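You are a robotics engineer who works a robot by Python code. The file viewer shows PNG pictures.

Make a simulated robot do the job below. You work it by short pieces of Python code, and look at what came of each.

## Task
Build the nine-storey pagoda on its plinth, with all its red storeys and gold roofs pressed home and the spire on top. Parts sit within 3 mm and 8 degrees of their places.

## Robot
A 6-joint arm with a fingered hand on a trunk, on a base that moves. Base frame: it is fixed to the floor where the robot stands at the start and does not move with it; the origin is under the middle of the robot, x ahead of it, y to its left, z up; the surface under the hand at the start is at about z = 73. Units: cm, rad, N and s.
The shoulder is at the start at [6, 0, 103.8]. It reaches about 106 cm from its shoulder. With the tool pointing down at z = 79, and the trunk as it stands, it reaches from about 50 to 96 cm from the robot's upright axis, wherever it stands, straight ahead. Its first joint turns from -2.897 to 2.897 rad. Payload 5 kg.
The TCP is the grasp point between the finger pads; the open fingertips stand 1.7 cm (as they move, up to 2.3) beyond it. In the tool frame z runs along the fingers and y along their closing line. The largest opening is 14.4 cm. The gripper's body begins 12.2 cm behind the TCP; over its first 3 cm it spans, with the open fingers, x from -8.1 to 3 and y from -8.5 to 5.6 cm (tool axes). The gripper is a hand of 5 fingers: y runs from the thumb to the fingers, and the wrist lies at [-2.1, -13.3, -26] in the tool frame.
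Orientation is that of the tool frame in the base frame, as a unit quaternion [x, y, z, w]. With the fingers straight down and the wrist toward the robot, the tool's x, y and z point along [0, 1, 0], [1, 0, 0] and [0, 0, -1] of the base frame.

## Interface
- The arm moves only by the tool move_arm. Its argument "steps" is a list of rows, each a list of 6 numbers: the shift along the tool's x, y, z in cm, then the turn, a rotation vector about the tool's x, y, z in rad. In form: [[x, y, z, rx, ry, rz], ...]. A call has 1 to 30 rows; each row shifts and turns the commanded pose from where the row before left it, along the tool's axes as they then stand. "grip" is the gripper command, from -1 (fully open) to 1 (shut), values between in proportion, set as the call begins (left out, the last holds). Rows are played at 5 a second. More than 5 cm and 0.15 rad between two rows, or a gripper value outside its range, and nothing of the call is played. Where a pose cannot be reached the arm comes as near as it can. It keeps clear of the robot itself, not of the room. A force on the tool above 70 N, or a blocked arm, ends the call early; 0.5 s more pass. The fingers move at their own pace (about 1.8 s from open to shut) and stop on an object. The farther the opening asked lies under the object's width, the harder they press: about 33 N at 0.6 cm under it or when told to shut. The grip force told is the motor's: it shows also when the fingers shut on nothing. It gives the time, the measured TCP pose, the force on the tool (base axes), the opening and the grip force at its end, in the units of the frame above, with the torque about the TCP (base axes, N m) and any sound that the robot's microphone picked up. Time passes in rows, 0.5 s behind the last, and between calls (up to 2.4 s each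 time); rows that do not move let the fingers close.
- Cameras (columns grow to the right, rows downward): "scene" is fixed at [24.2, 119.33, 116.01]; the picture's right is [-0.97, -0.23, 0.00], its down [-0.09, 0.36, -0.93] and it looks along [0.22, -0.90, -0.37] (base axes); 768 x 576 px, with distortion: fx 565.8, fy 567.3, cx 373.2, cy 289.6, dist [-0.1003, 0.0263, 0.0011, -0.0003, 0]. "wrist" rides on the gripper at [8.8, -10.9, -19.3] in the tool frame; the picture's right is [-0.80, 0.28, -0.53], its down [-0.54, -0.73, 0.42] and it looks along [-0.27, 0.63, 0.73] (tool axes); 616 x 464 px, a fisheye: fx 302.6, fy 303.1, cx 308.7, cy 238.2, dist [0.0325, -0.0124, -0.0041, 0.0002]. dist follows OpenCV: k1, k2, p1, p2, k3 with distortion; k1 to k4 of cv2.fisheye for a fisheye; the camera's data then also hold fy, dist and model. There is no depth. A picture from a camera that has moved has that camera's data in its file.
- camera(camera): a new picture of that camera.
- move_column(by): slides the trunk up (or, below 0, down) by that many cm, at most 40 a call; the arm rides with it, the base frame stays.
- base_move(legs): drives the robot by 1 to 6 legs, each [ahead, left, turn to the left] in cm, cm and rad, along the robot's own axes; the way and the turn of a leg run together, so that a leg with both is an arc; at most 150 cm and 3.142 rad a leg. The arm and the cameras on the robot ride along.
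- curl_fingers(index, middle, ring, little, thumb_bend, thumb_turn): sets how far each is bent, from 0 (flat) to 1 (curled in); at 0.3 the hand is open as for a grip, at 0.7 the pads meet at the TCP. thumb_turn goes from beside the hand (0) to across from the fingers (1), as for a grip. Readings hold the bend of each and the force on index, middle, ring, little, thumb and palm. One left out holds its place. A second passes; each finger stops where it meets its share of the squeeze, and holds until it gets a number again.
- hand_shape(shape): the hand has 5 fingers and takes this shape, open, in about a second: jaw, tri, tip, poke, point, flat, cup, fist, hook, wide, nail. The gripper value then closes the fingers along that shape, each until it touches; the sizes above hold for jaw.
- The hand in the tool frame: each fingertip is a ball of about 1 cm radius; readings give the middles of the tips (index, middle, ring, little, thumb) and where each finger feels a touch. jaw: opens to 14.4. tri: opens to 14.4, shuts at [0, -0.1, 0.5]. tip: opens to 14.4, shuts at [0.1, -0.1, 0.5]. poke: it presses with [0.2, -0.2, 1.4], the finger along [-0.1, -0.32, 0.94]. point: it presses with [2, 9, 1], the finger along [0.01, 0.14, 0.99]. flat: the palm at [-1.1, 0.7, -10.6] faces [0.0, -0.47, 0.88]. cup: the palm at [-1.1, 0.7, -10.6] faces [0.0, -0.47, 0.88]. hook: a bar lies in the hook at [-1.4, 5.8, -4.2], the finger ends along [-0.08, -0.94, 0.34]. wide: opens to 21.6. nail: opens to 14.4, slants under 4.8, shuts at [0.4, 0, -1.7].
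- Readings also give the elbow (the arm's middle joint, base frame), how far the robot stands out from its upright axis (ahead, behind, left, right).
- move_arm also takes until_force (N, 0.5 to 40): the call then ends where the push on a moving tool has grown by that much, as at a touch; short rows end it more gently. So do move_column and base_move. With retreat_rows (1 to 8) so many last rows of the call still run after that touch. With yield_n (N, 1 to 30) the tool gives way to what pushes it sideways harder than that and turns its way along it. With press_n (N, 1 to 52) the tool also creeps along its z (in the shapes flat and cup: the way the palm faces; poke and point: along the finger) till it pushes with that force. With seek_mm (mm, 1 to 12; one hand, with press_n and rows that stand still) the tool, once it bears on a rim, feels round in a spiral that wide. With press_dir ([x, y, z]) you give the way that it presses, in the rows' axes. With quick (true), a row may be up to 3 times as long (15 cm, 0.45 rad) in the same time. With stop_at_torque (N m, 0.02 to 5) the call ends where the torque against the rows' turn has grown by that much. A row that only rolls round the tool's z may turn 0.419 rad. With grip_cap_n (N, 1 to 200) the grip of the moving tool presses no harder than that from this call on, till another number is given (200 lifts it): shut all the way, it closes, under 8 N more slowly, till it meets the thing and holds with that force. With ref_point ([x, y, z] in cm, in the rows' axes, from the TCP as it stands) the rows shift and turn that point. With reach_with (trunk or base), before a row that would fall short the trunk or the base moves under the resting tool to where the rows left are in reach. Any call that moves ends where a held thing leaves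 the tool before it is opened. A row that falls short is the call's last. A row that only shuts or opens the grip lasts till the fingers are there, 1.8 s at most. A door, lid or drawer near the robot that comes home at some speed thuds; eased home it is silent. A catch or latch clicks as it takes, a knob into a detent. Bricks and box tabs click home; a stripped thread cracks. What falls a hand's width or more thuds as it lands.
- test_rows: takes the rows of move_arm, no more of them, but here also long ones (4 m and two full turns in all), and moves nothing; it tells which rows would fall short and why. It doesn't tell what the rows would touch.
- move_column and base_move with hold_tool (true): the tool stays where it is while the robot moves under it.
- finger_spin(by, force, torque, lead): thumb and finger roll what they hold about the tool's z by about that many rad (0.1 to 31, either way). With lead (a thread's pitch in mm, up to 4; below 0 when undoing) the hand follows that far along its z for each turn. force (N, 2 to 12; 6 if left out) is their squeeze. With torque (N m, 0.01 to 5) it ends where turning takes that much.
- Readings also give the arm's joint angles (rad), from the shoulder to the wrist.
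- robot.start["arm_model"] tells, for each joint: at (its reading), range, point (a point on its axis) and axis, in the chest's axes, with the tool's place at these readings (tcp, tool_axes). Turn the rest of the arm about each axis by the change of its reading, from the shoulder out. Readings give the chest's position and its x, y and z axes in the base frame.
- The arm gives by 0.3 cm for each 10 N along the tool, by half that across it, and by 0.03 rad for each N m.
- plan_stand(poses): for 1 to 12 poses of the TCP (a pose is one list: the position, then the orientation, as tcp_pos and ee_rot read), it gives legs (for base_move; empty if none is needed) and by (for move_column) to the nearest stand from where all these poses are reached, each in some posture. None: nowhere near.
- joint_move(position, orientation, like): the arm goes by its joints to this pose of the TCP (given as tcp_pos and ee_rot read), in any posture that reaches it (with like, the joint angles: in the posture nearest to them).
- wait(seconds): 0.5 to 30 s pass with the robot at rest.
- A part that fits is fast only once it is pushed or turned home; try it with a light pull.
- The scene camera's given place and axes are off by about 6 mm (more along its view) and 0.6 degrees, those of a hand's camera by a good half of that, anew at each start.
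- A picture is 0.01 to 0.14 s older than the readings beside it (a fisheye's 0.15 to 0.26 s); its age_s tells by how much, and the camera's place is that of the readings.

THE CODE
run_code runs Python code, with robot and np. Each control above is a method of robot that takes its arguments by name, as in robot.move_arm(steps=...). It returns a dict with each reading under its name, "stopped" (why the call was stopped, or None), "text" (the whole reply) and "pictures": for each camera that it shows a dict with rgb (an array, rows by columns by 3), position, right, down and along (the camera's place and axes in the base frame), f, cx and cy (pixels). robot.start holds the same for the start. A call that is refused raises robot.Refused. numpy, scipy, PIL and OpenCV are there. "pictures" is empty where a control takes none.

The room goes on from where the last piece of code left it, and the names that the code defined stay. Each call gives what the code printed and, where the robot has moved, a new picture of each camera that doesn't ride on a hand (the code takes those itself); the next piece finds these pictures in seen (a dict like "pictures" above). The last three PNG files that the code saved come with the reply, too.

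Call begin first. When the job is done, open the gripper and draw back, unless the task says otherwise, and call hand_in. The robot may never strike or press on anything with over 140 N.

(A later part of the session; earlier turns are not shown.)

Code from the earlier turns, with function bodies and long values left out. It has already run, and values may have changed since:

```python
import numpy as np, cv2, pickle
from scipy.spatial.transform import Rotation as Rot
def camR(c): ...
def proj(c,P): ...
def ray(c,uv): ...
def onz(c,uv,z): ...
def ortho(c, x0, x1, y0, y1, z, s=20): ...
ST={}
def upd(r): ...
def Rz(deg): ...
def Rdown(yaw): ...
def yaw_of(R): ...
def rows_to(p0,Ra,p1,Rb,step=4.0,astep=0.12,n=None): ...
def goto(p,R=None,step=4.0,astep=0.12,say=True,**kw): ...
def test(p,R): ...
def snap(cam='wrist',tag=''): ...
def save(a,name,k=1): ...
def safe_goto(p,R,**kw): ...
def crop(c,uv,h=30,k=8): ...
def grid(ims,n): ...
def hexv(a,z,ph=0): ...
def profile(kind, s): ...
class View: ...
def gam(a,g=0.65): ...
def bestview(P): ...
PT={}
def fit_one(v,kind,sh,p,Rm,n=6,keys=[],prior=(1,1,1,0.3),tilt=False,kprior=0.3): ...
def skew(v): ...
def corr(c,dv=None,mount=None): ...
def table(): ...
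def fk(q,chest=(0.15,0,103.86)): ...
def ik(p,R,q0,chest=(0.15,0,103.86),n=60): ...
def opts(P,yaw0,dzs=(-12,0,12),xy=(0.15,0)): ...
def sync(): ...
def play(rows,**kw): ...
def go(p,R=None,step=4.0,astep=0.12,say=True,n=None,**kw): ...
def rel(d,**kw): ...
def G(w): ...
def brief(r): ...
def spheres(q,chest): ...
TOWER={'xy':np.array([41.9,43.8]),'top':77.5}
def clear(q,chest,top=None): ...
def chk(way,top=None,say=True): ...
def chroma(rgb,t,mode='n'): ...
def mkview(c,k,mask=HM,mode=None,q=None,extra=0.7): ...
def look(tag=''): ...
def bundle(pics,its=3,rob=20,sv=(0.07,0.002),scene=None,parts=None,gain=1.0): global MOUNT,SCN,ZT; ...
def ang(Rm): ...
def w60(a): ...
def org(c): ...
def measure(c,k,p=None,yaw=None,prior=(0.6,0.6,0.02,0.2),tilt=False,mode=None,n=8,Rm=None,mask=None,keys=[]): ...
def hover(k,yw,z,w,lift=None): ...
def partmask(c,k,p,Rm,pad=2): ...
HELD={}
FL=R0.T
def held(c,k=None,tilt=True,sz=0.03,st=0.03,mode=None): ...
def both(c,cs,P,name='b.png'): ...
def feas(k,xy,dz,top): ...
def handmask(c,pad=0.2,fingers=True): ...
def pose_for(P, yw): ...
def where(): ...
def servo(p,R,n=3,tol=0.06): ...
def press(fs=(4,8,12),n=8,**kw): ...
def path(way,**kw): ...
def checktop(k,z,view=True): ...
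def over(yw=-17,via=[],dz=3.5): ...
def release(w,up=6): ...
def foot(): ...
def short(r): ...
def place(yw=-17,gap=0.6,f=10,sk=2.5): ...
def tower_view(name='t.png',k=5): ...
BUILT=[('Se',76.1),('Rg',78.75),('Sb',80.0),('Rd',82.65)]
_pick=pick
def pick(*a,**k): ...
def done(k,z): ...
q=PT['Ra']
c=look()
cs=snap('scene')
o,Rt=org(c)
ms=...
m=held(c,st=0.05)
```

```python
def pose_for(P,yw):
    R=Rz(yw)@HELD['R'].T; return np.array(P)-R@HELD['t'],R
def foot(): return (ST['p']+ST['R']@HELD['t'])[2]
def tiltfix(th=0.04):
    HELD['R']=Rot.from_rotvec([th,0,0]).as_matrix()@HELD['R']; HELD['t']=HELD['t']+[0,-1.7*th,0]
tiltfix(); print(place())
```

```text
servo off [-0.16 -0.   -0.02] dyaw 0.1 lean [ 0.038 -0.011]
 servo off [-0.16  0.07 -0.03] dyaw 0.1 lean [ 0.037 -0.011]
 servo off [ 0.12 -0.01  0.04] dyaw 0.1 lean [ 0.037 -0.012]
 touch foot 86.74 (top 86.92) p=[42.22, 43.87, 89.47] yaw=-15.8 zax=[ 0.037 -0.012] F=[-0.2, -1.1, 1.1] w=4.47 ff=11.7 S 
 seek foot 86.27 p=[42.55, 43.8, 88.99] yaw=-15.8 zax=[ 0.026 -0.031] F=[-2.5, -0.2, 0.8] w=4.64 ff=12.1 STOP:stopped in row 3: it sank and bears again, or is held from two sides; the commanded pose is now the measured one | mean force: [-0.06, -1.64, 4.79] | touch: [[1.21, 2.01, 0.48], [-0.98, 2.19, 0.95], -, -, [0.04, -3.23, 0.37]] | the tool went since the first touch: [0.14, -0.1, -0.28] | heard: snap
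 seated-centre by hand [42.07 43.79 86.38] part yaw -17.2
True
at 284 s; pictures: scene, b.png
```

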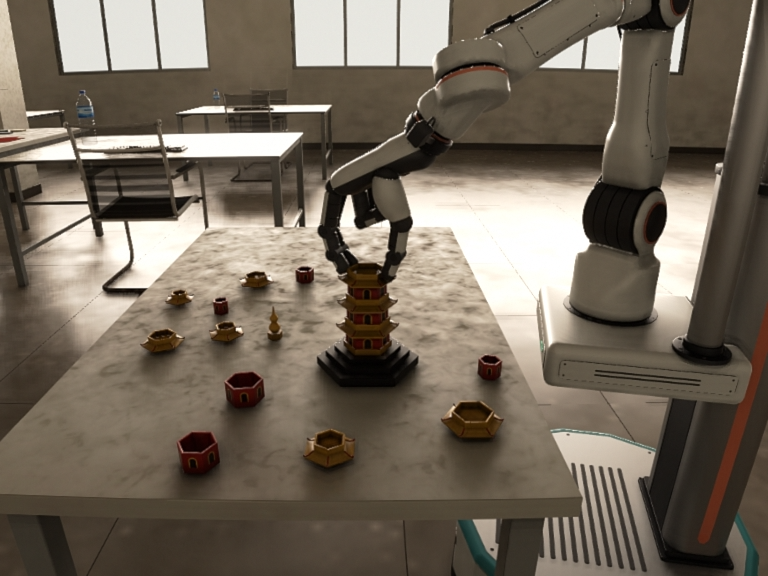

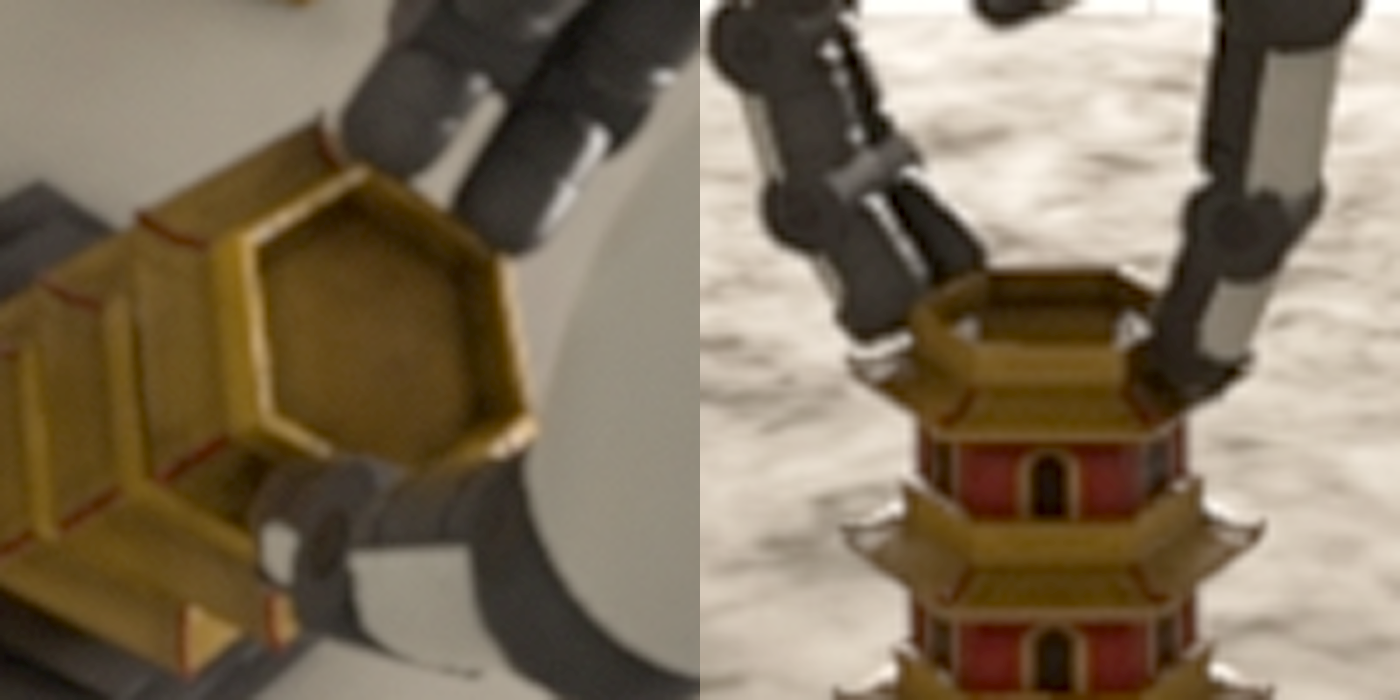

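```python
done('Ra',86.37)
q=PT['Sg']; yw=q['yaw']-60
chk([((*q['p'][:2],95),Rdown(yw)),((*q['p'][:2],75.3),Rdown(yw))])
path([((*q['p'][:2],95),Rdown(yw)),((*q['p'][:2],82),Rdown(yw))])
pick('Sg',yw,75.5)
```

```text
open p=[42.55, 43.78, 88.94] yaw=-15.8 zax=[ 0.023 -0.028] F=[-0.3, 0.7, -0.4] w=6.78 ff=0.1 | mean force: [-0.49, 0.06, 0.35]
 wrist top [41.85 43.89 86.4 ] 42.8 rms 5.4
clear,manip,err [(5.4, 9.0, 0.0), (5.5, 8.8, 0.0)] q [-0.79  0.55  0.    1.6  -1.02  0.87  1.23]
clear,manip,err [(5.4, 9.0, 0.0), (8.1, 9.2, 0.0)] q [-0.79  0.47  0.    1.54 -0.96  0.99  1.07]
 at p=[56.31, 57.38, 81.83] yaw=-7.7 zax=[ 0.007 -0.002] F=[0.4, -0.6, 0.1] w=6.78 ff=0.1
p=[56.16, 57.47, 78.22] yaw=-7.7 zax=[ 0.005 -0.003] F=[0.8, -0.3, 0.7] w=6.78 ff=0.1 err [-0.19  0.06 -0.08]
Sg fit [56.28 57.35 72.95] yaw 53.6 rms 7.4 vis 0.94 stored [56.35 57.41 72.95] tool org [56.1  57.41 78.44] off [ 0.18 -0.06] dyaw 1.3
 low off [-0.17 -0.02 -0.19] dyaw 1.5 rms 7.7
 low off [-0.11  0.04 -0.14] dyaw -0.7 rms 8.0
 grip p=[56.32, 57.37, 75.51] yaw=-7.2 zax=[ 0.006 -0.   ] F=[-0.7, 0.3, 0.3] w=3.75 ff=15.1 | mean force: [0.15, 0.19, 0.4] | touch: [[1.19, 1.93, 0.59], [-1.27, 1.99, 0.52], -, -, [0.01, -2.66, 0.35]] [1.21, 2.55, 0.57] [-1.27, 2.83, 0.5] [-0.1, -3.47, 0.4]
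held t [-0.08 -0.25  2.54] rot(tool xyz deg) [-0.  0. -5.] world [55.97 57.29 72.99] yaw -2.3 rms 7.8
p=[56.39, 57.32, 82.51] yaw=-7.2 zax=[ 0.007 -0.002] F=[-0.2, -0.5, -0.4] w=3.65 ff=15.1 | touch: [[1.18, 1.93, 0.64], [-1.23, 2.05, 0.55], -, -, [0.05, -2.71, 0.53]] err [ 0.1  -0.04 -0.12]
held t [-0.13 -0.28  2.55] rot(tool xyz deg) [-0.   0.  -5.1] world [56.05 57.33 80.22] yaw -2.0 rms 6.9
 use t [-0.12 -0.37  2.57] yc -0.39 yaw off -2.5
 yaw off used -3.5
at 303 s; pictures: scene, t.png, a.png
```

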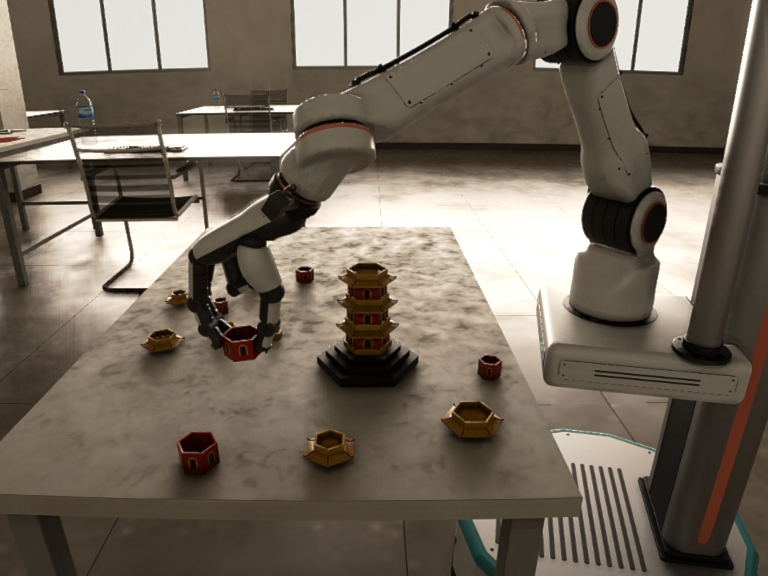

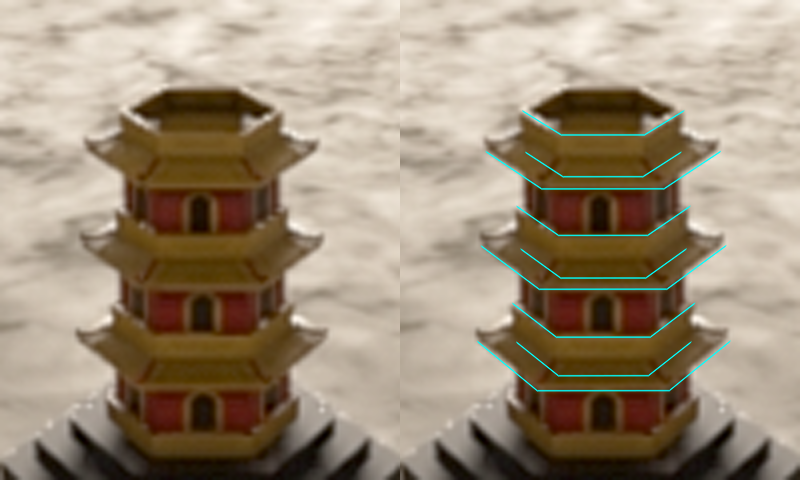

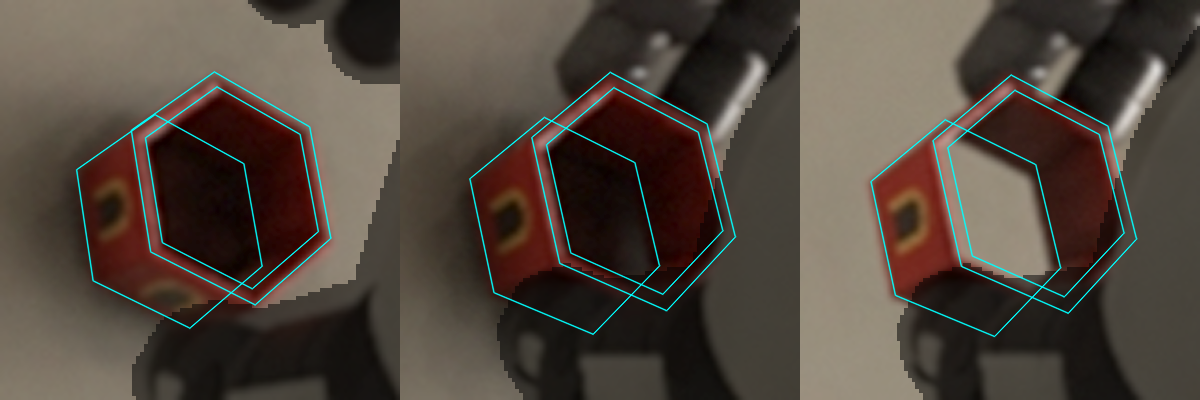

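```python
def setyaw(d): HELD['R']=Rot.from_rotvec([0,0,np.radians(d)]).as_matrix()@FL
setyaw(-4.8)
over(via=[((*q['p'][:2],95),Rdown(yw))]); print(place())
```

```text
clear,manip,err [(8.6, 9.0, 0.0), (4.3, 9.5, 0.0)] q [-0.85 -0.09  0.    1.92 -1.06  1.37  1.08]
 at p=[42.06, 43.71, 94.42] yaw=-21.5 zax=[ 0.01 -0.  ] F=[0.0, -0.1, -0.2] w=3.62 ff=14.7 | touch: [[1.29, 1.83, 0.59], [-1.22, 1.98, 0.5], -, -, [0.0, -2.7, 0.49]]
 servo off [0.08 0.1  0.09] dyaw -0.3 lean [-0.    -0.002]
 servo off [-0.    0.   -0.05] dyaw -0.3 lean [-0.    -0.002]
 touch foot 88.36 (top 88.52) p=[42.44, 43.98, 90.93] yaw=-21.5 zax=[-0.001 -0.003] F=[0.1, 0.1, 0.3] w=3.73 ff=14.9 STO 
 seek foot 87.58 p=[42.47, 43.92, 90.15] yaw=-21.5 zax=[-0.003 -0.002] F=[-0.5, -1.2, 2.8] w=3.76 ff=14.9 STOP:stopped in row 3: it sank and bears again, or is held from two sides; the commanded pose is now the measured one | mean force: [0.24, -0.7, 5.33] | touch: [[1.2, 1.75, 0.66], [-1.39, 1.81, 0.49], -, -, [0.02, -2.78, 0.43]] | the tool went since the first touch: [0.05, -0.05, -0.81] | heard: snap
 seated-centre by hand [42.04 44.   87.58] part yaw -16.6
True
at 315 s; pictures: scene, b.png
```

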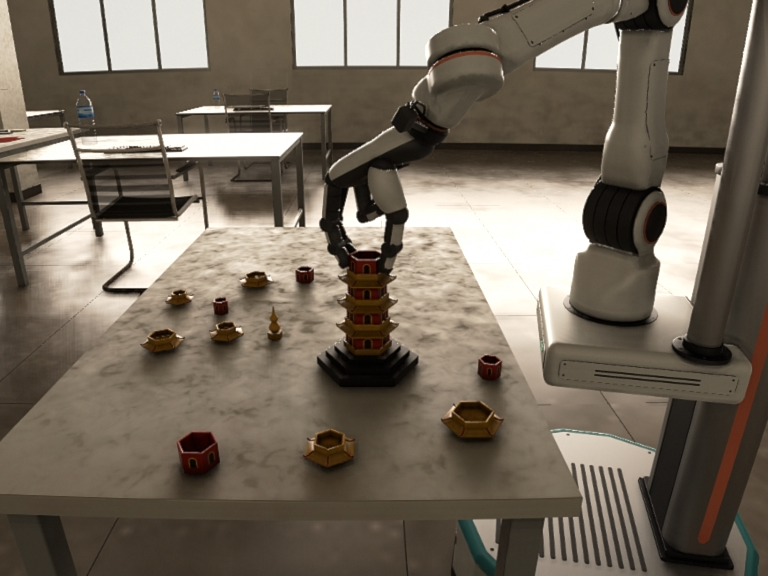

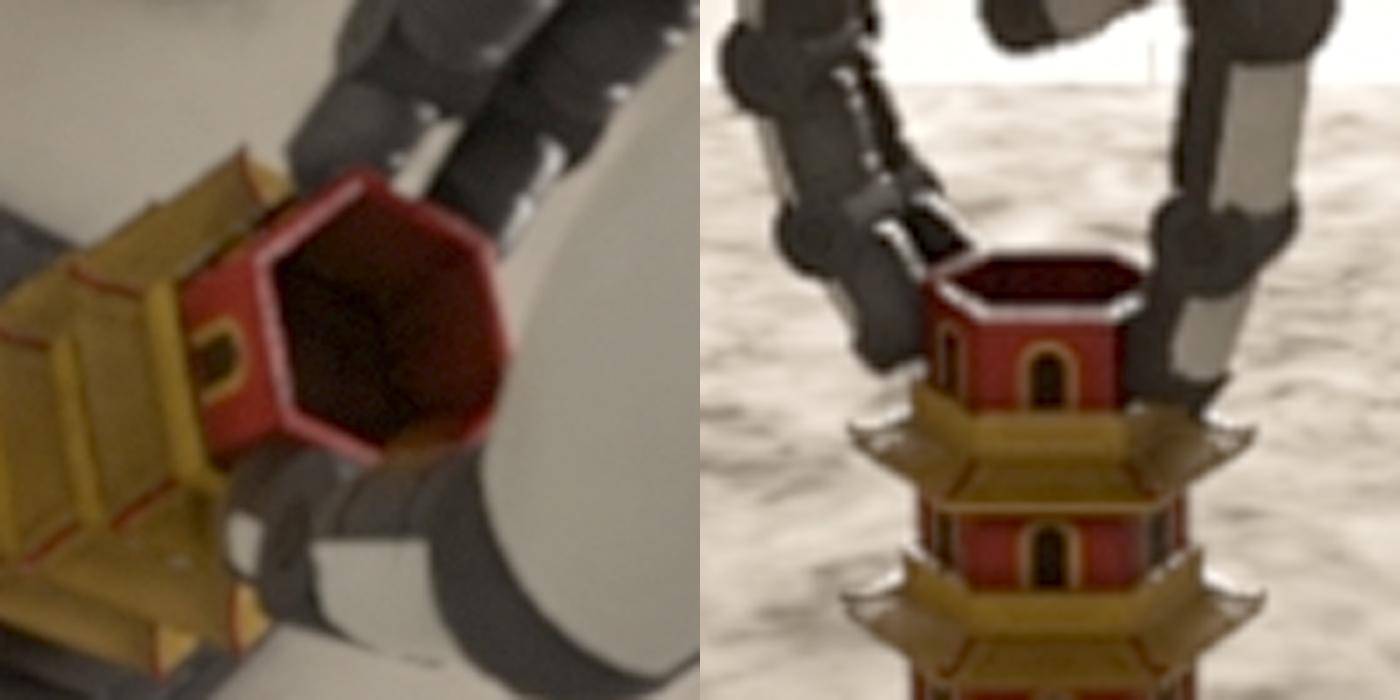

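```python
def pick(*a,**k):
    _pick(*a,**k); rv=Rot.from_matrix(HELD['R']@FL.T).as_rotvec()[2]*1.7
    HELD['R']=Rot.from_rotvec([0,0,rv]).as_matrix()@FL; print(' yaw off used %.1f'%np.degrees(rv))
PT['Sg']['sh']['h']=2.95
done('Sg',87.6)
q=PT['Rh']; yw=q['yaw']-60
chk([((*q['p'][:2],97),Rdown(yw)),((*q['p'][:2],75.3),Rdown(yw))])
path([((*q['p'][:2],97),Rdown(yw)),((*q['p'][:2],82),Rdown(yw))])
pick('Rh',yw,75.5,cap=12,extra=1.4,hz=77.8)
```

```text
unload [0.2, 0.0, -1.5]
 open p=[42.31, 43.91, 90.33] yaw=-21.3 zax=[-0.003 -0.002] F=[-0.2, -0.4, 0.2] w=6.16 ff=0.0 | mean force: [0.24, -0.04, -0.54]
 wrist top [41.99 43.91 87.63] 41.0 rms 7.3
clear,manip,err [(4.9, 11.6, 0.0), (8.4, 11.9, 0.0)] q [-1.34  0.21  0.    2.09 -1.1   1.24  1.78]
clear,manip,err [(4.9, 11.6, 0.0), (8.6, 11.8, 0.0)] q [-1.34  0.11  0.    2.03 -1.1   1.39  1.6 ]
 at p=[24.96, 56.66, 81.52] yaw=-17.2 zax=[0.004 0.001] F=[-0.3, -0.1, -0.5] w=6.17 ff=0.0
p=[24.98, 56.55, 77.43] yaw=-17.2 zax=[0.004 0.001] F=[-0.6, -1.5, 0.1] w=6.33 ff=0.2 err [-0.14 -0.23 -0.37]
Rh fit [25.08 56.85 72.95] yaw 41.5 rms 3.7 vis 0.85 stored [25.12 56.78 72.95] tool org [25.   56.7  77.58] off [0.09 0.15] dyaw -1.2
 low off [ 0.05 -0.   -0.44] dyaw -0.4 rms 3.9
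 low off [-0.13  0.04  0.02] dyaw -0.4 rms 4.0
 grip p=[25.01, 56.7, 75.51] yaw=-18.3 zax=[ 0.007 -0.003] F=[0.6, -0.4, 2.9] w=3.87 ff=12.4 | mean force: [0.25, -0.36, 2.21] | touch: [[1.22, 1.9, 0.59], [-1.05, 2.11, 1.13], -, -, [-0.11, -3.15, 0.61]] [1.2, 2.59, 0.58] [-1.17, 2.59, 0.57] [-0.06, -3.81, 0.36]
held t [-0.03 -0.58  2.62] rot(tool xyz deg) [ 0.  -0.   0.4] world [24.52 56.95 73.01] yaw -18.6 rms 4.2
p=[24.95, 56.73, 82.81] yaw=-18.2 zax=[ 0.006 -0.001] F=[-0.5, 0.3, -0.3] w=3.88 ff=11.8 | touch: [[1.35, 1.79, 0.55], [-1.07, 1.92, 0.89], -, -, [-0.08, -3.06, 0.49]] err [-0.18 -0.23 -0.07]
held t [-0.09 -0.48  2.64] rot(tool xyz deg) [-0.   0.  -0.7] world [24.58 56.86 80.26] yaw -17.6 rms 3.9
 use t [-0.07 -0.57  2.61] yc -0.56 yaw off -0.1
 yaw off used -0.1
at 335 s; pictures: scene, t.png, a.png
```

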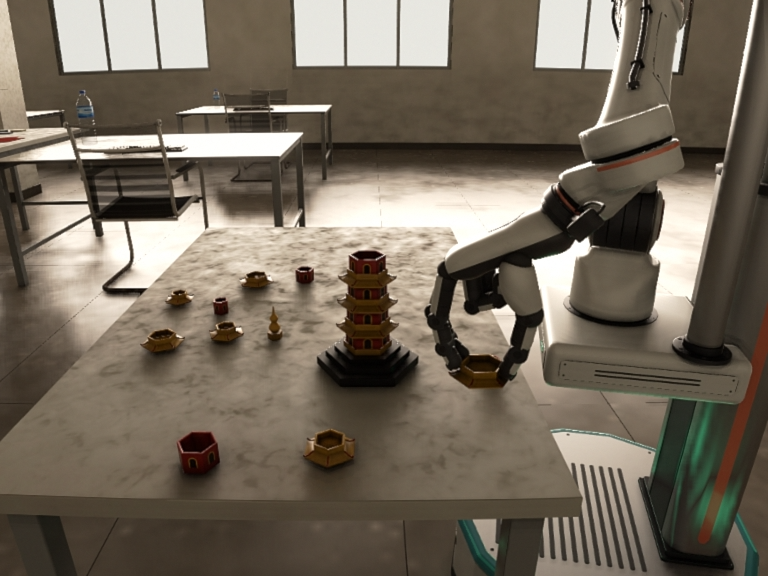

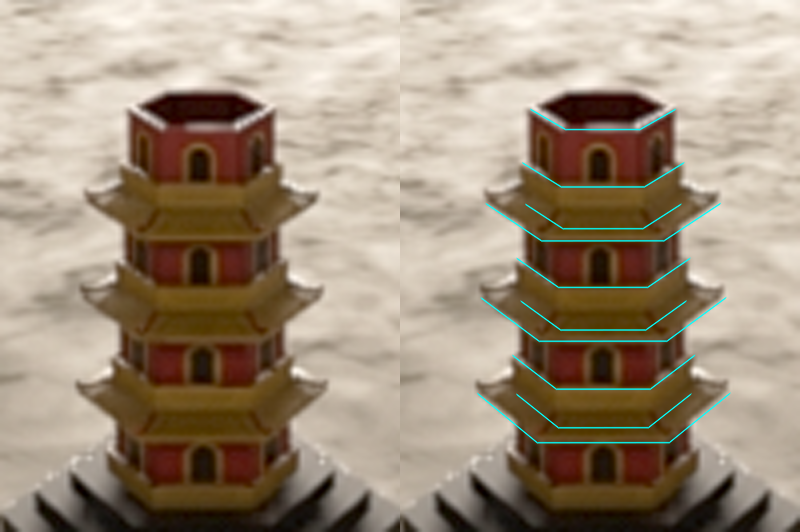

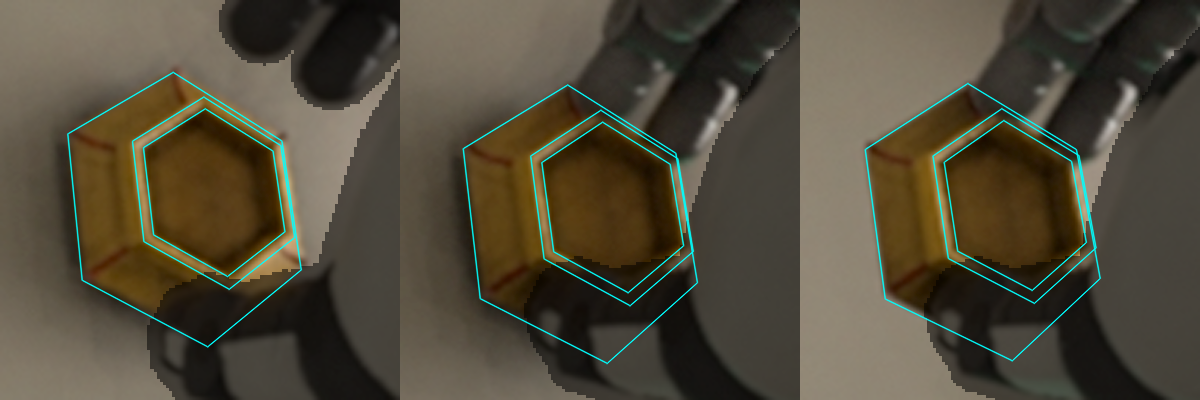

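```python
def sidetilt(k):
    c=look(); cs=snap('scene'); o,Rt=org(c); o=(o+ST['p'])/2
    ms=measure(cs,k,p=o+Rt@HELD['t'],Rm=Rt@HELD['R'],prior=(0.3,0.08,0.3,0.03,0.06,0.06),tilt=True,mode='c',mask=handmask(corr(cs),pad=0))
    n=Rt.T@ms['R'][:,2]; print(' side fit',ms['p'].round(2),'by hand',(o+Rt@HELD['t']).round(2),'normal in tool',n.round(3))
    save(np.hstack([ms['im'],gam(crop(cs,proj(corr(cs),o-[0,0,2])[0],40,5))]),'a.png'); return n
over(via=[((*q['p'][:2],97),Rdown(yw))],dz=2.5); n=sidetilt('Rh')
tiltfix(float(np.clip(0.5*n[1]+0.015,0,0.06))); print(place())
```

```text
clear,manip,err [(9.1, 11.6, 0.0), (3.4, 11.8, 0.0)] q [-0.83 -0.11  0.    1.92 -1.02  1.32  0.99]
 at p=[42.22, 43.7, 95.82] yaw=-17.2 zax=[0. 0.] F=[0.2, 0.7, 0.0] w=3.89 ff=11.6 | touch: [[1.3, 1.94, 0.58], [-1.12, 1.89, 0.86], -, -, [-0.11, -2.86, 0.52]]
 side fit [41.71 43.77 93.15] by hand [41.64 43.81 93.29] normal in tool [ 0.011  0.045 -0.999]
 servo off [ 0.37 -0.    0.05] dyaw -0.0 lean [ 0.036 -0.012]
 servo off [-0.03 -0.01 -0.06] dyaw 0.0 lean [ 0.037 -0.011]
 touch foot 90.63 (top 90.55) p=[42.68, 43.91, 93.27] yaw=-17.2 zax=[ 0.035 -0.014] F=[-0.2, 0.0, 0.0] w=3.88 ff=12.6 ST 
 seek foot 90.19 p=[42.61, 43.83, 92.82] yaw=-17.3 zax=[ 0.025 -0.031] F=[-2.8, 0.1, 0.8] w=3.8 ff=12.4 STOP:stopped in row 3: it sank and bears again, or is held from two sides; the commanded pose is now the measured one | mean force: [-1.95, 0.22, 5.02] | touch: [[1.2, 1.81, 0.52], [-0.88, 2.0, 1.24], -, -, [-0.19, -2.99, 0.55]] | the tool went since the first touch: [-0.14, 0.0, -0.37] | heard: snap
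 seated-centre by hand [42.02 43.81 90.18] part yaw -17.3
True
at 346 s; pictures: scene, a.png, b.png
```

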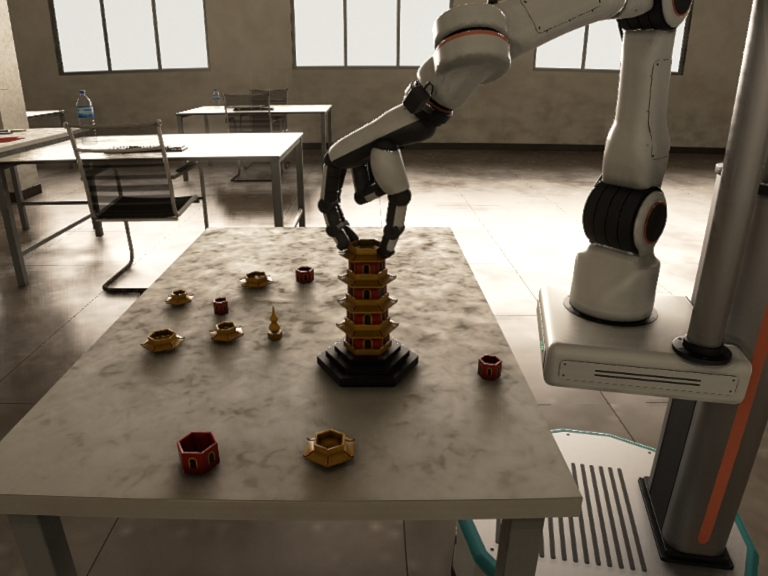

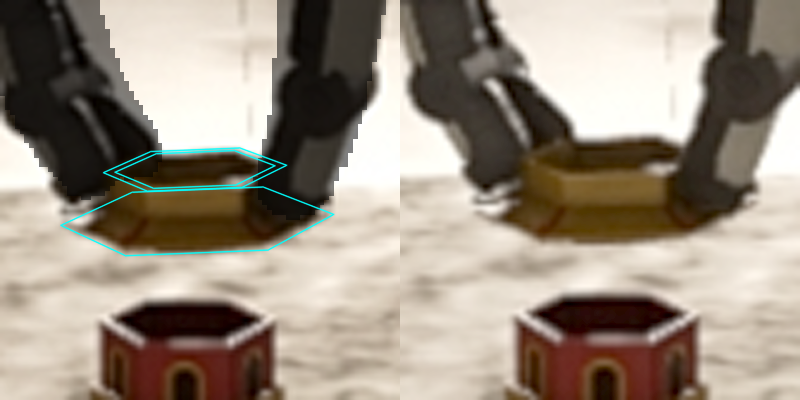

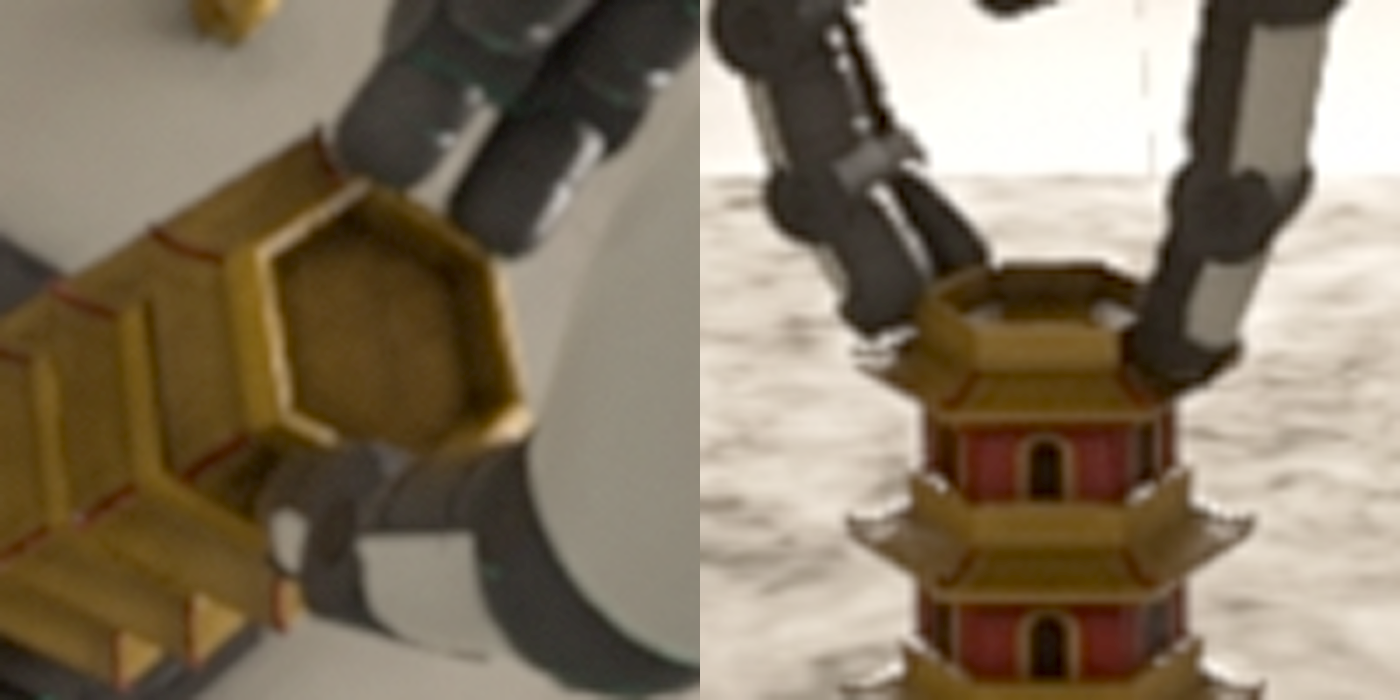

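```python
done('Rh',90.1)
q=PT['Si']; yw=q['yaw']-60
chk([((52,58,99),Rdown(yw)),((*q['p'][:2],85),Rdown(yw)),((*q['p'][:2],75.3),Rdown(yw))])
path([((52,58,99),Rdown(yw)),((*q['p'][:2],83),Rdown(yw))])
pick('Si',yw,75.45)
```

```text
open p=[42.68, 43.7, 92.66] yaw=-17.5 zax=[ 0.022 -0.031] F=[1.3, -0.6, 1.0] w=6.53 ff=0.1 | mean force: [-0.73, -0.02, 0.31]
 wrist top [41.85 44.03 90.1 ] 42.9 rms 6.1
clear,manip,err [(5.5, 8.5, 0.0), (12.3, 5.3, 0.0), (13.9, 5.8, 0.0)] q [-0.96  0.93  0.    0.95 -1.07  1.37  1.15]
clear,manip,err [(5.5, 8.5, 0.0), (12.0, 5.7, 0.0)] q [-0.96  0.88  0.    0.84 -1.09  1.52  0.99]
 at p=[56.06, 71.27, 82.92] yaw=-19.2 zax=[ 0.007 -0.003] F=[0.1, 0.0, 0.9] w=6.53 ff=0.1
p=[56.14, 71.39, 78.14] yaw=-19.1 zax=[0.006 0.002] F=[0.2, -0.4, 0.4] w=6.53 ff=0.0 err [ 0.36 -0.09 -0.16]
Si fit [55.69 71.37 72.93] yaw 42.4 rms 7.5 vis 0.89 stored [55.78 71.48 72.95] tool org [56.1  71.13 78.18] off [-0.41  0.24] dyaw 1.5
 low off [ 0.05 -0.2  -0.27] dyaw 2.1 rms 7.8
 low off [-0.   -0.04 -0.09] dyaw 2.1 rms 7.9
 grip p=[55.8, 71.29, 75.39] yaw=-18.3 zax=[ 0.005 -0.004] F=[-0.1, -0.5, -0.1] w=3.65 ff=14.9 | mean force: [-0.17, -0.06, 0.02] | touch: [[1.24, 2.02, 0.6], [-1.23, 2.13, 0.52], -, -, [-0.03, -2.15, 0.4]] [1.15, 2.73, 0.61] [-1.3, 2.81, 0.46] [0.01, -2.97, 0.43]
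held t [-0.02  0.09  2.48] rot(tool xyz deg) [-0.   0.  -3.1] world [55.92 71.27 73.02] yaw -15.1 rms 7.8
p=[55.79, 71.4, 82.84] yaw=-18.2 zax=[0.007 0.   ] F=[0.2, 0.5, 0.4] w=3.62 ff=14.8 | touch: [[1.2, 2.02, 0.62], [-1.19, 2.11, 0.49], -, -, [0.04, -2.2, 0.37]] err [ 0.38 -0.11  0.1 ]
held t [-0.07  0.09  2.48] rot(tool xyz deg) [ 0.   0.  -3.1] world [55.86 71.22 80.41] yaw -15.1 rms 7.2
 use t [-0.06 -0.03  2.5 ] yc -0.05 yaw off -1.5
 yaw off used -2.6
at 365 s; pictures: scene, t.png, a.png
```

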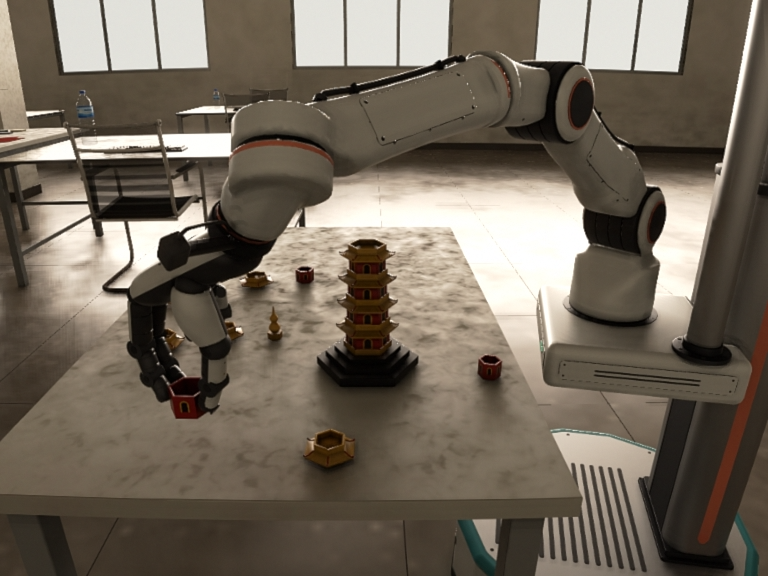

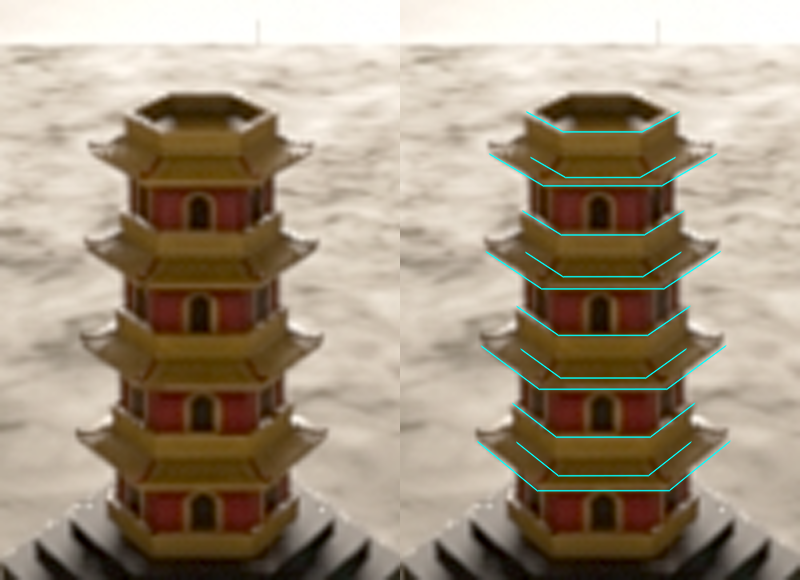

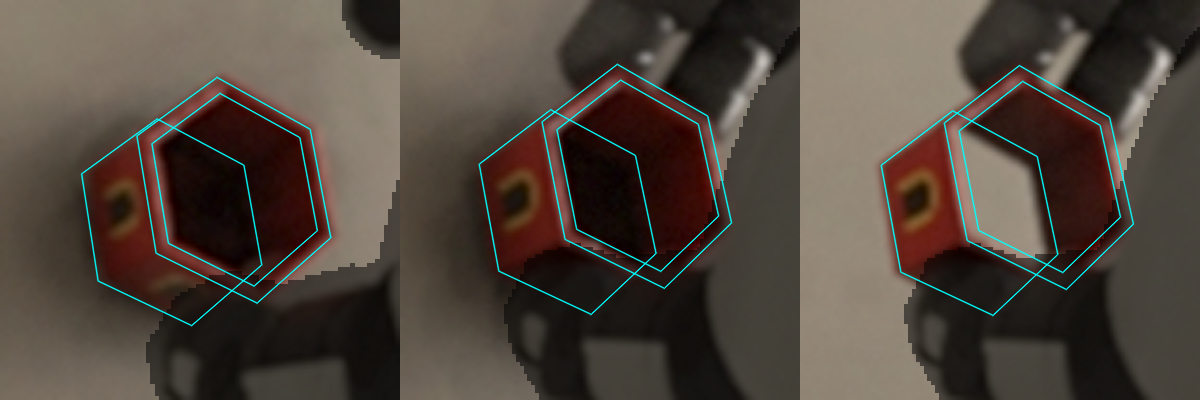

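```python
TOWER['xy']=np.array([41.96,43.9])
over(via=[((54,63,92),Rdown(-18)),((52,57,99),Rdown(-18))]); print(place())
```

```text
clear,manip,err [(11.9, 6.5, 0.0), (10.8, 8.3, 0.0), (4.2, 9.4, 0.0)] q [-0.85 -0.12  0.    1.87 -1.05  1.43  0.97]
 at p=[41.97, 43.78, 98.13] yaw=-19.7 zax=[ 0.01 -0.  ] F=[0.1, 0.0, -0.6] w=3.73 ff=15.6 | touch: [[1.2, 1.99, 0.52], [-1.14, 2.02, 0.53], -, -, [-0.04, -2.2, 0.48]]
 servo off [-0.06  0.09  0.04] dyaw 0.1 lean [ 0.009 -0.003]
 servo off [-0.03 -0.09  0.14] dyaw 0.1 lean [ 0.009 -0.003]
 servo off [-0.01  0.05 -0.03] dyaw 0.1 lean [ 0.009 -0.003]
 touch foot 91.29 (top 92.25) p=[42.05, 44.0, 93.79] yaw=-19.8 zax=[ 0.01  -0.003] F=[-0.1, -0.1, 0.3] w=3.73 ff=15.2 |  
 seek foot 91.27 p=[42.06, 44.05, 93.77] yaw=-19.4 zax=[0.009 0.001] F=[0.1, -0.1, 2.4] w=3.67 ff=14.8 STOP:stopped in row 3: it sank and bears again, or is held from two sides; the commanded pose is now the measured one | mean force: [0.07, -0.03, 8.23] | touch: [[1.25, 2.0, 0.62], [-1.17, 2.08, 0.45], -, -, [0.01, -2.22, 0.42]] | the tool went since the first touch: [0.06, 0.03, 0.01] | heard: snap
 seated-centre by hand [42.   43.94 91.27] part yaw -16.8
True
at 380 s; pictures: scene, b.png
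```

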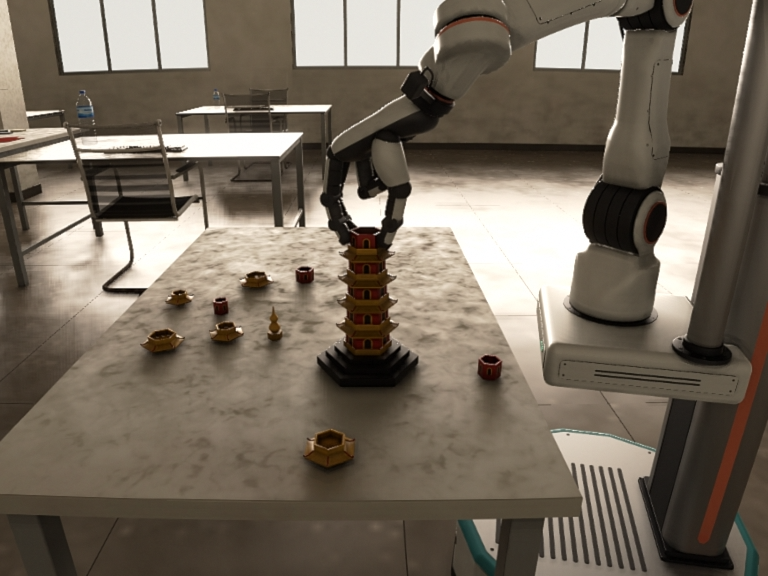

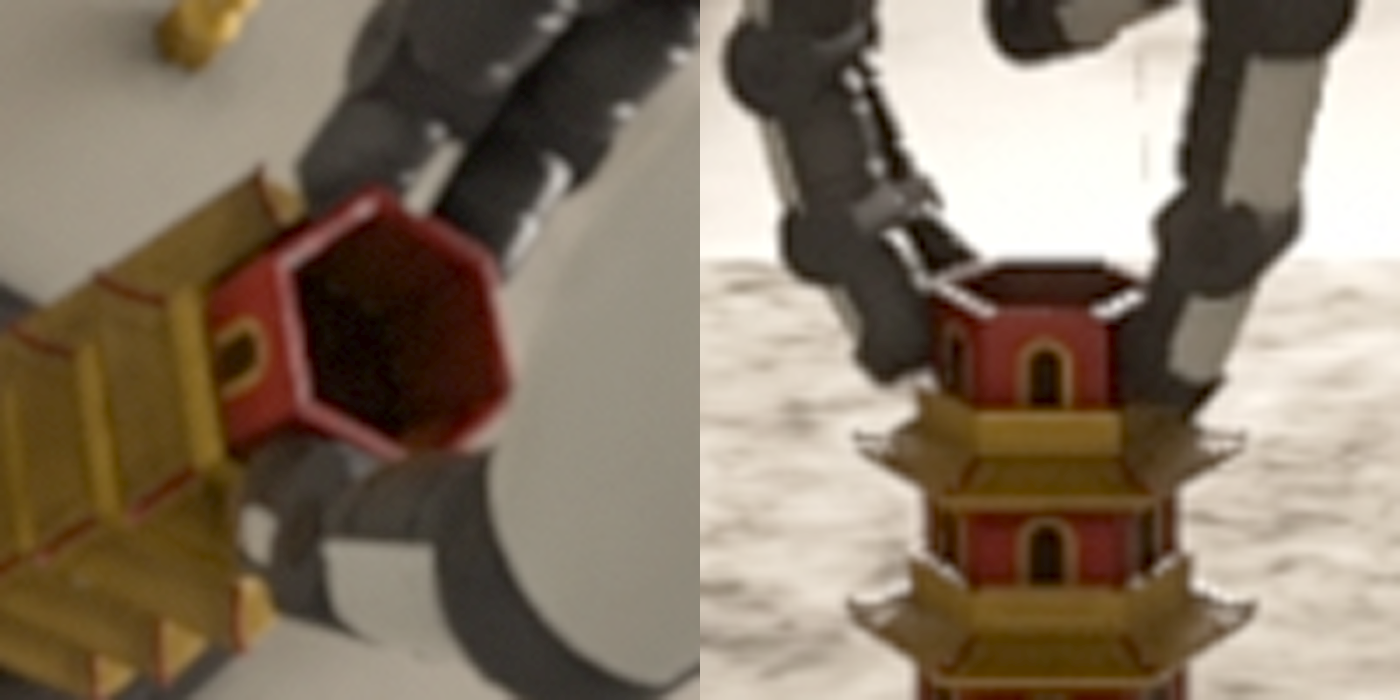

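```python
done('Si',91.28)
q=PT['Rb']; yw=q['yaw']-60
way=[((60,24,101),Rdown(yw)),((*q['p'][:2],90),Rdown(yw)),((*q['p'][:2],82),Rdown(yw))]
chk(way+[((*q['p'][:2],75.3),Rdown(yw))])
path(way)
pick('Rb',yw,75.5,cap=12,extra=1.4,hz=77.8)
```

```text
unload [0.3, -0.4, 0.3]
 open p=[42.02, 44.04, 93.8] yaw=-19.5 zax=[ 0.007 -0.003] F=[0.9, 0.0, 0.1] w=5.77 ff=0.1 | mean force: [0.03, -0.05, 0.32]
 wrist top [41.98 43.91 91.29] 40.8 rms 7.4
clear,manip,err [(5.4, 10.6, 0.0), (17.9, 9.1, 0.0), (21.1, 8.2, 0.0), (18.9, 6.9, 0.0)] q [-0.08  0.54  0.    1.6  -0.84  0.62  0.91]
clear,manip,err [(5.4, 10.6, 0.0), (17.9, 9.1, 0.0), (21.1, 8.2, 0.0)] q [-0.08  0.46  0.    1.54 -0.75  0.75  0.73]
 at p=[72.77, 15.67, 82.07] yaw=-27.3 zax=[-0.002 -0.004] F=[0.3, 0.0, 1.4] w=5.78 ff=0.1
p=[72.7, 15.74, 77.72] yaw=-27.3 zax=[-0.002 -0.004] F=[-0.5, 0.6, 0.3] w=5.91 ff=0.1 err [ 0.02 -0.15 -0.08]
Rb fit [72.61 15.62 72.94] yaw 30.6 rms 3.6 vis 0.82 stored [72.68 15.89 72.95] tool org [72.63 15.61 77.91] off [-0.03  0.01] dyaw -2.1
 low off [ 0.01  0.11 -0.27] dyaw -0.6 rms 3.7
 low off [ 0.05  0.   -0.08] dyaw -0.9 rms 3.7
 grip p=[72.67, 15.82, 75.51] yaw=-28.6 zax=[ 0.    -0.004] F=[0.1, 0.2, 3.1] w=3.82 ff=11.9 | mean force: [0.21, -0.13, 1.82] | touch: [[1.2, 1.93, 0.53], [-1.0, 2.23, 1.35], -, -, [-0.12, -2.73, 0.67]] [1.21, 2.74, 0.53] [-1.25, 2.71, 0.56] [0.06, -3.33, 0.37]
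held t [-0.01 -0.39  2.59] rot(tool xyz deg) [ 0.  -0.   1.5] world [72.28 15.94 72.92] yaw -30.0 rms 4.0
p=[72.68, 15.8, 82.67] yaw=-28.6 zax=[ 0.001 -0.002] F=[0.2, 0.2, -1.6] w=3.74 ff=12.1 | touch: [[1.19, 1.85, 0.51], [-1.06, 2.06, 0.92], -, -, [-0.06, -2.66, 0.47]] err [-0.02 -0.19  0.04]
held t [-0.1  -0.26  2.59] rot(tool xyz deg) [ 0.  -0.   0.1] world [72.35 15.78 80.09] yaw -28.8 rms 4.5
 use t [-0.07 -0.31  2.57] yc -0.25 yaw off 0.4
 yaw off used 0.7
at 400 s; pictures: scene, t.png, a.png
```

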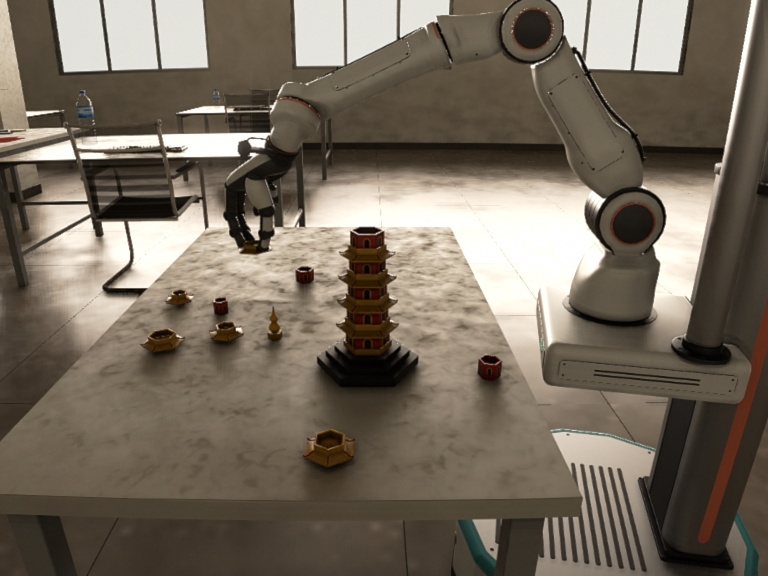

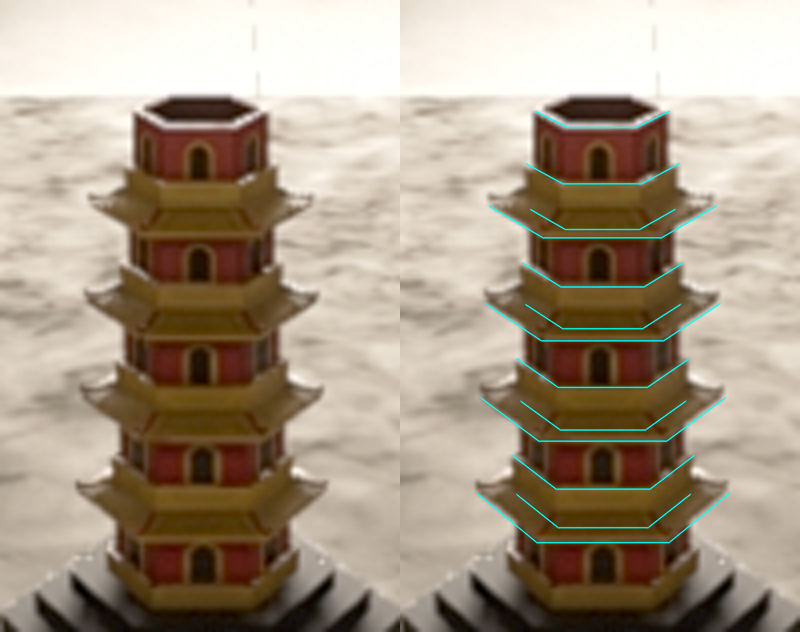

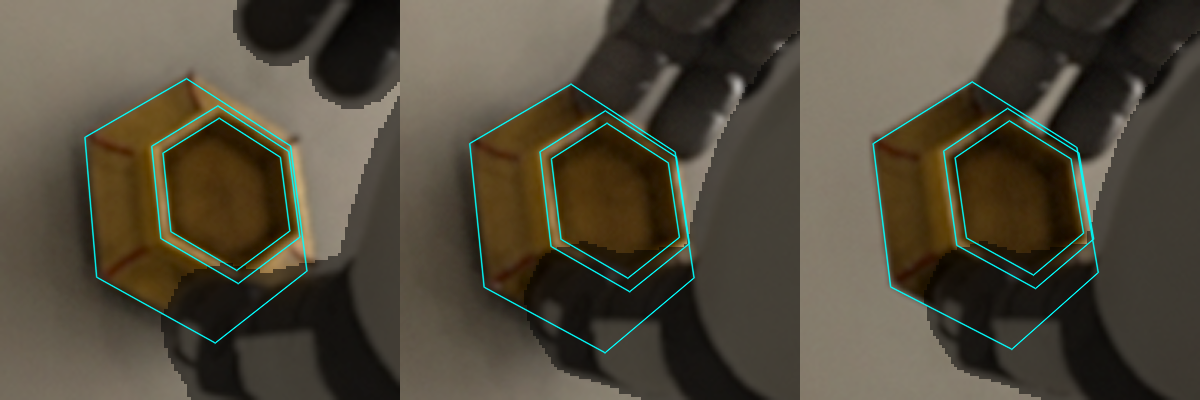

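```python
over(via=[((70,18,92),Rdown(yw)),((58,27,101),Rdown(-22))],dz=2.5); n=sidetilt('Rb')
tiltfix(float(np.clip(0.5*n[1]+0.012,0,0.06))); print(place())
```

```text
clear,manip,err [(21.6, 8.7, 0.0), (13.7, 9.7, 0.0), (3.3, 11.0, 0.0)] q [-0.84 -0.13  0.    1.85 -1.03  1.4   0.9 ]
 at p=[42.21, 43.58, 99.28] yaw=-16.5 zax=[ 0.012 -0.006] F=[0.2, 0.5, -0.7] w=3.72 ff=11.4 | touch: [[1.27, 1.91, 0.49], [-1.19, 2.02, 0.65], -, -, [-0.11, -2.5, 0.49]]
 side fit [42.11 43.77 96.7 ] by hand [41.92 43.76 96.76] normal in tool [-0.015  0.037 -0.999]
 servo off [0.07 0.12 0.01] dyaw 0.2 lean [ 0.031 -0.012]
 servo off [ 0.07 -0.06  0.15] dyaw 0.2 lean [ 0.031 -0.013]
 servo off [-0.06  0.04 -0.04] dyaw -0.3 lean [ 0.029 -0.014]
 touch foot 94.13 (top 94.18) p=[42.26, 43.87, 96.71] yaw=-16.5 zax=[ 0.028 -0.014] F=[0.0, -0.2, -0.3] w=3.54 ff=11.4 S 
 seek foot 93.84 p=[42.37, 43.75, 96.42] yaw=-16.2 zax=[ 0.028 -0.037] F=[-1.7, -0.1, 1.7] w=3.59 ff=12.2 STOP:stopped in row 3: it sank and bears again, or is held from two sides; the commanded pose is now the measured one | mean force: [-1.83, -0.88, 5.44] | touch: [[1.29, 1.92, 0.41], [-0.92, 2.05, 1.09], -, -, [0.19, -2.6, 0.46]] | the tool went since the first touch: [0.05, -0.06, -0.21] | heard: snap
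 seated-centre by hand [42.05 43.76 93.89] part yaw -17.1
True
at 417 s; pictures: scene, a.png, b.png
```

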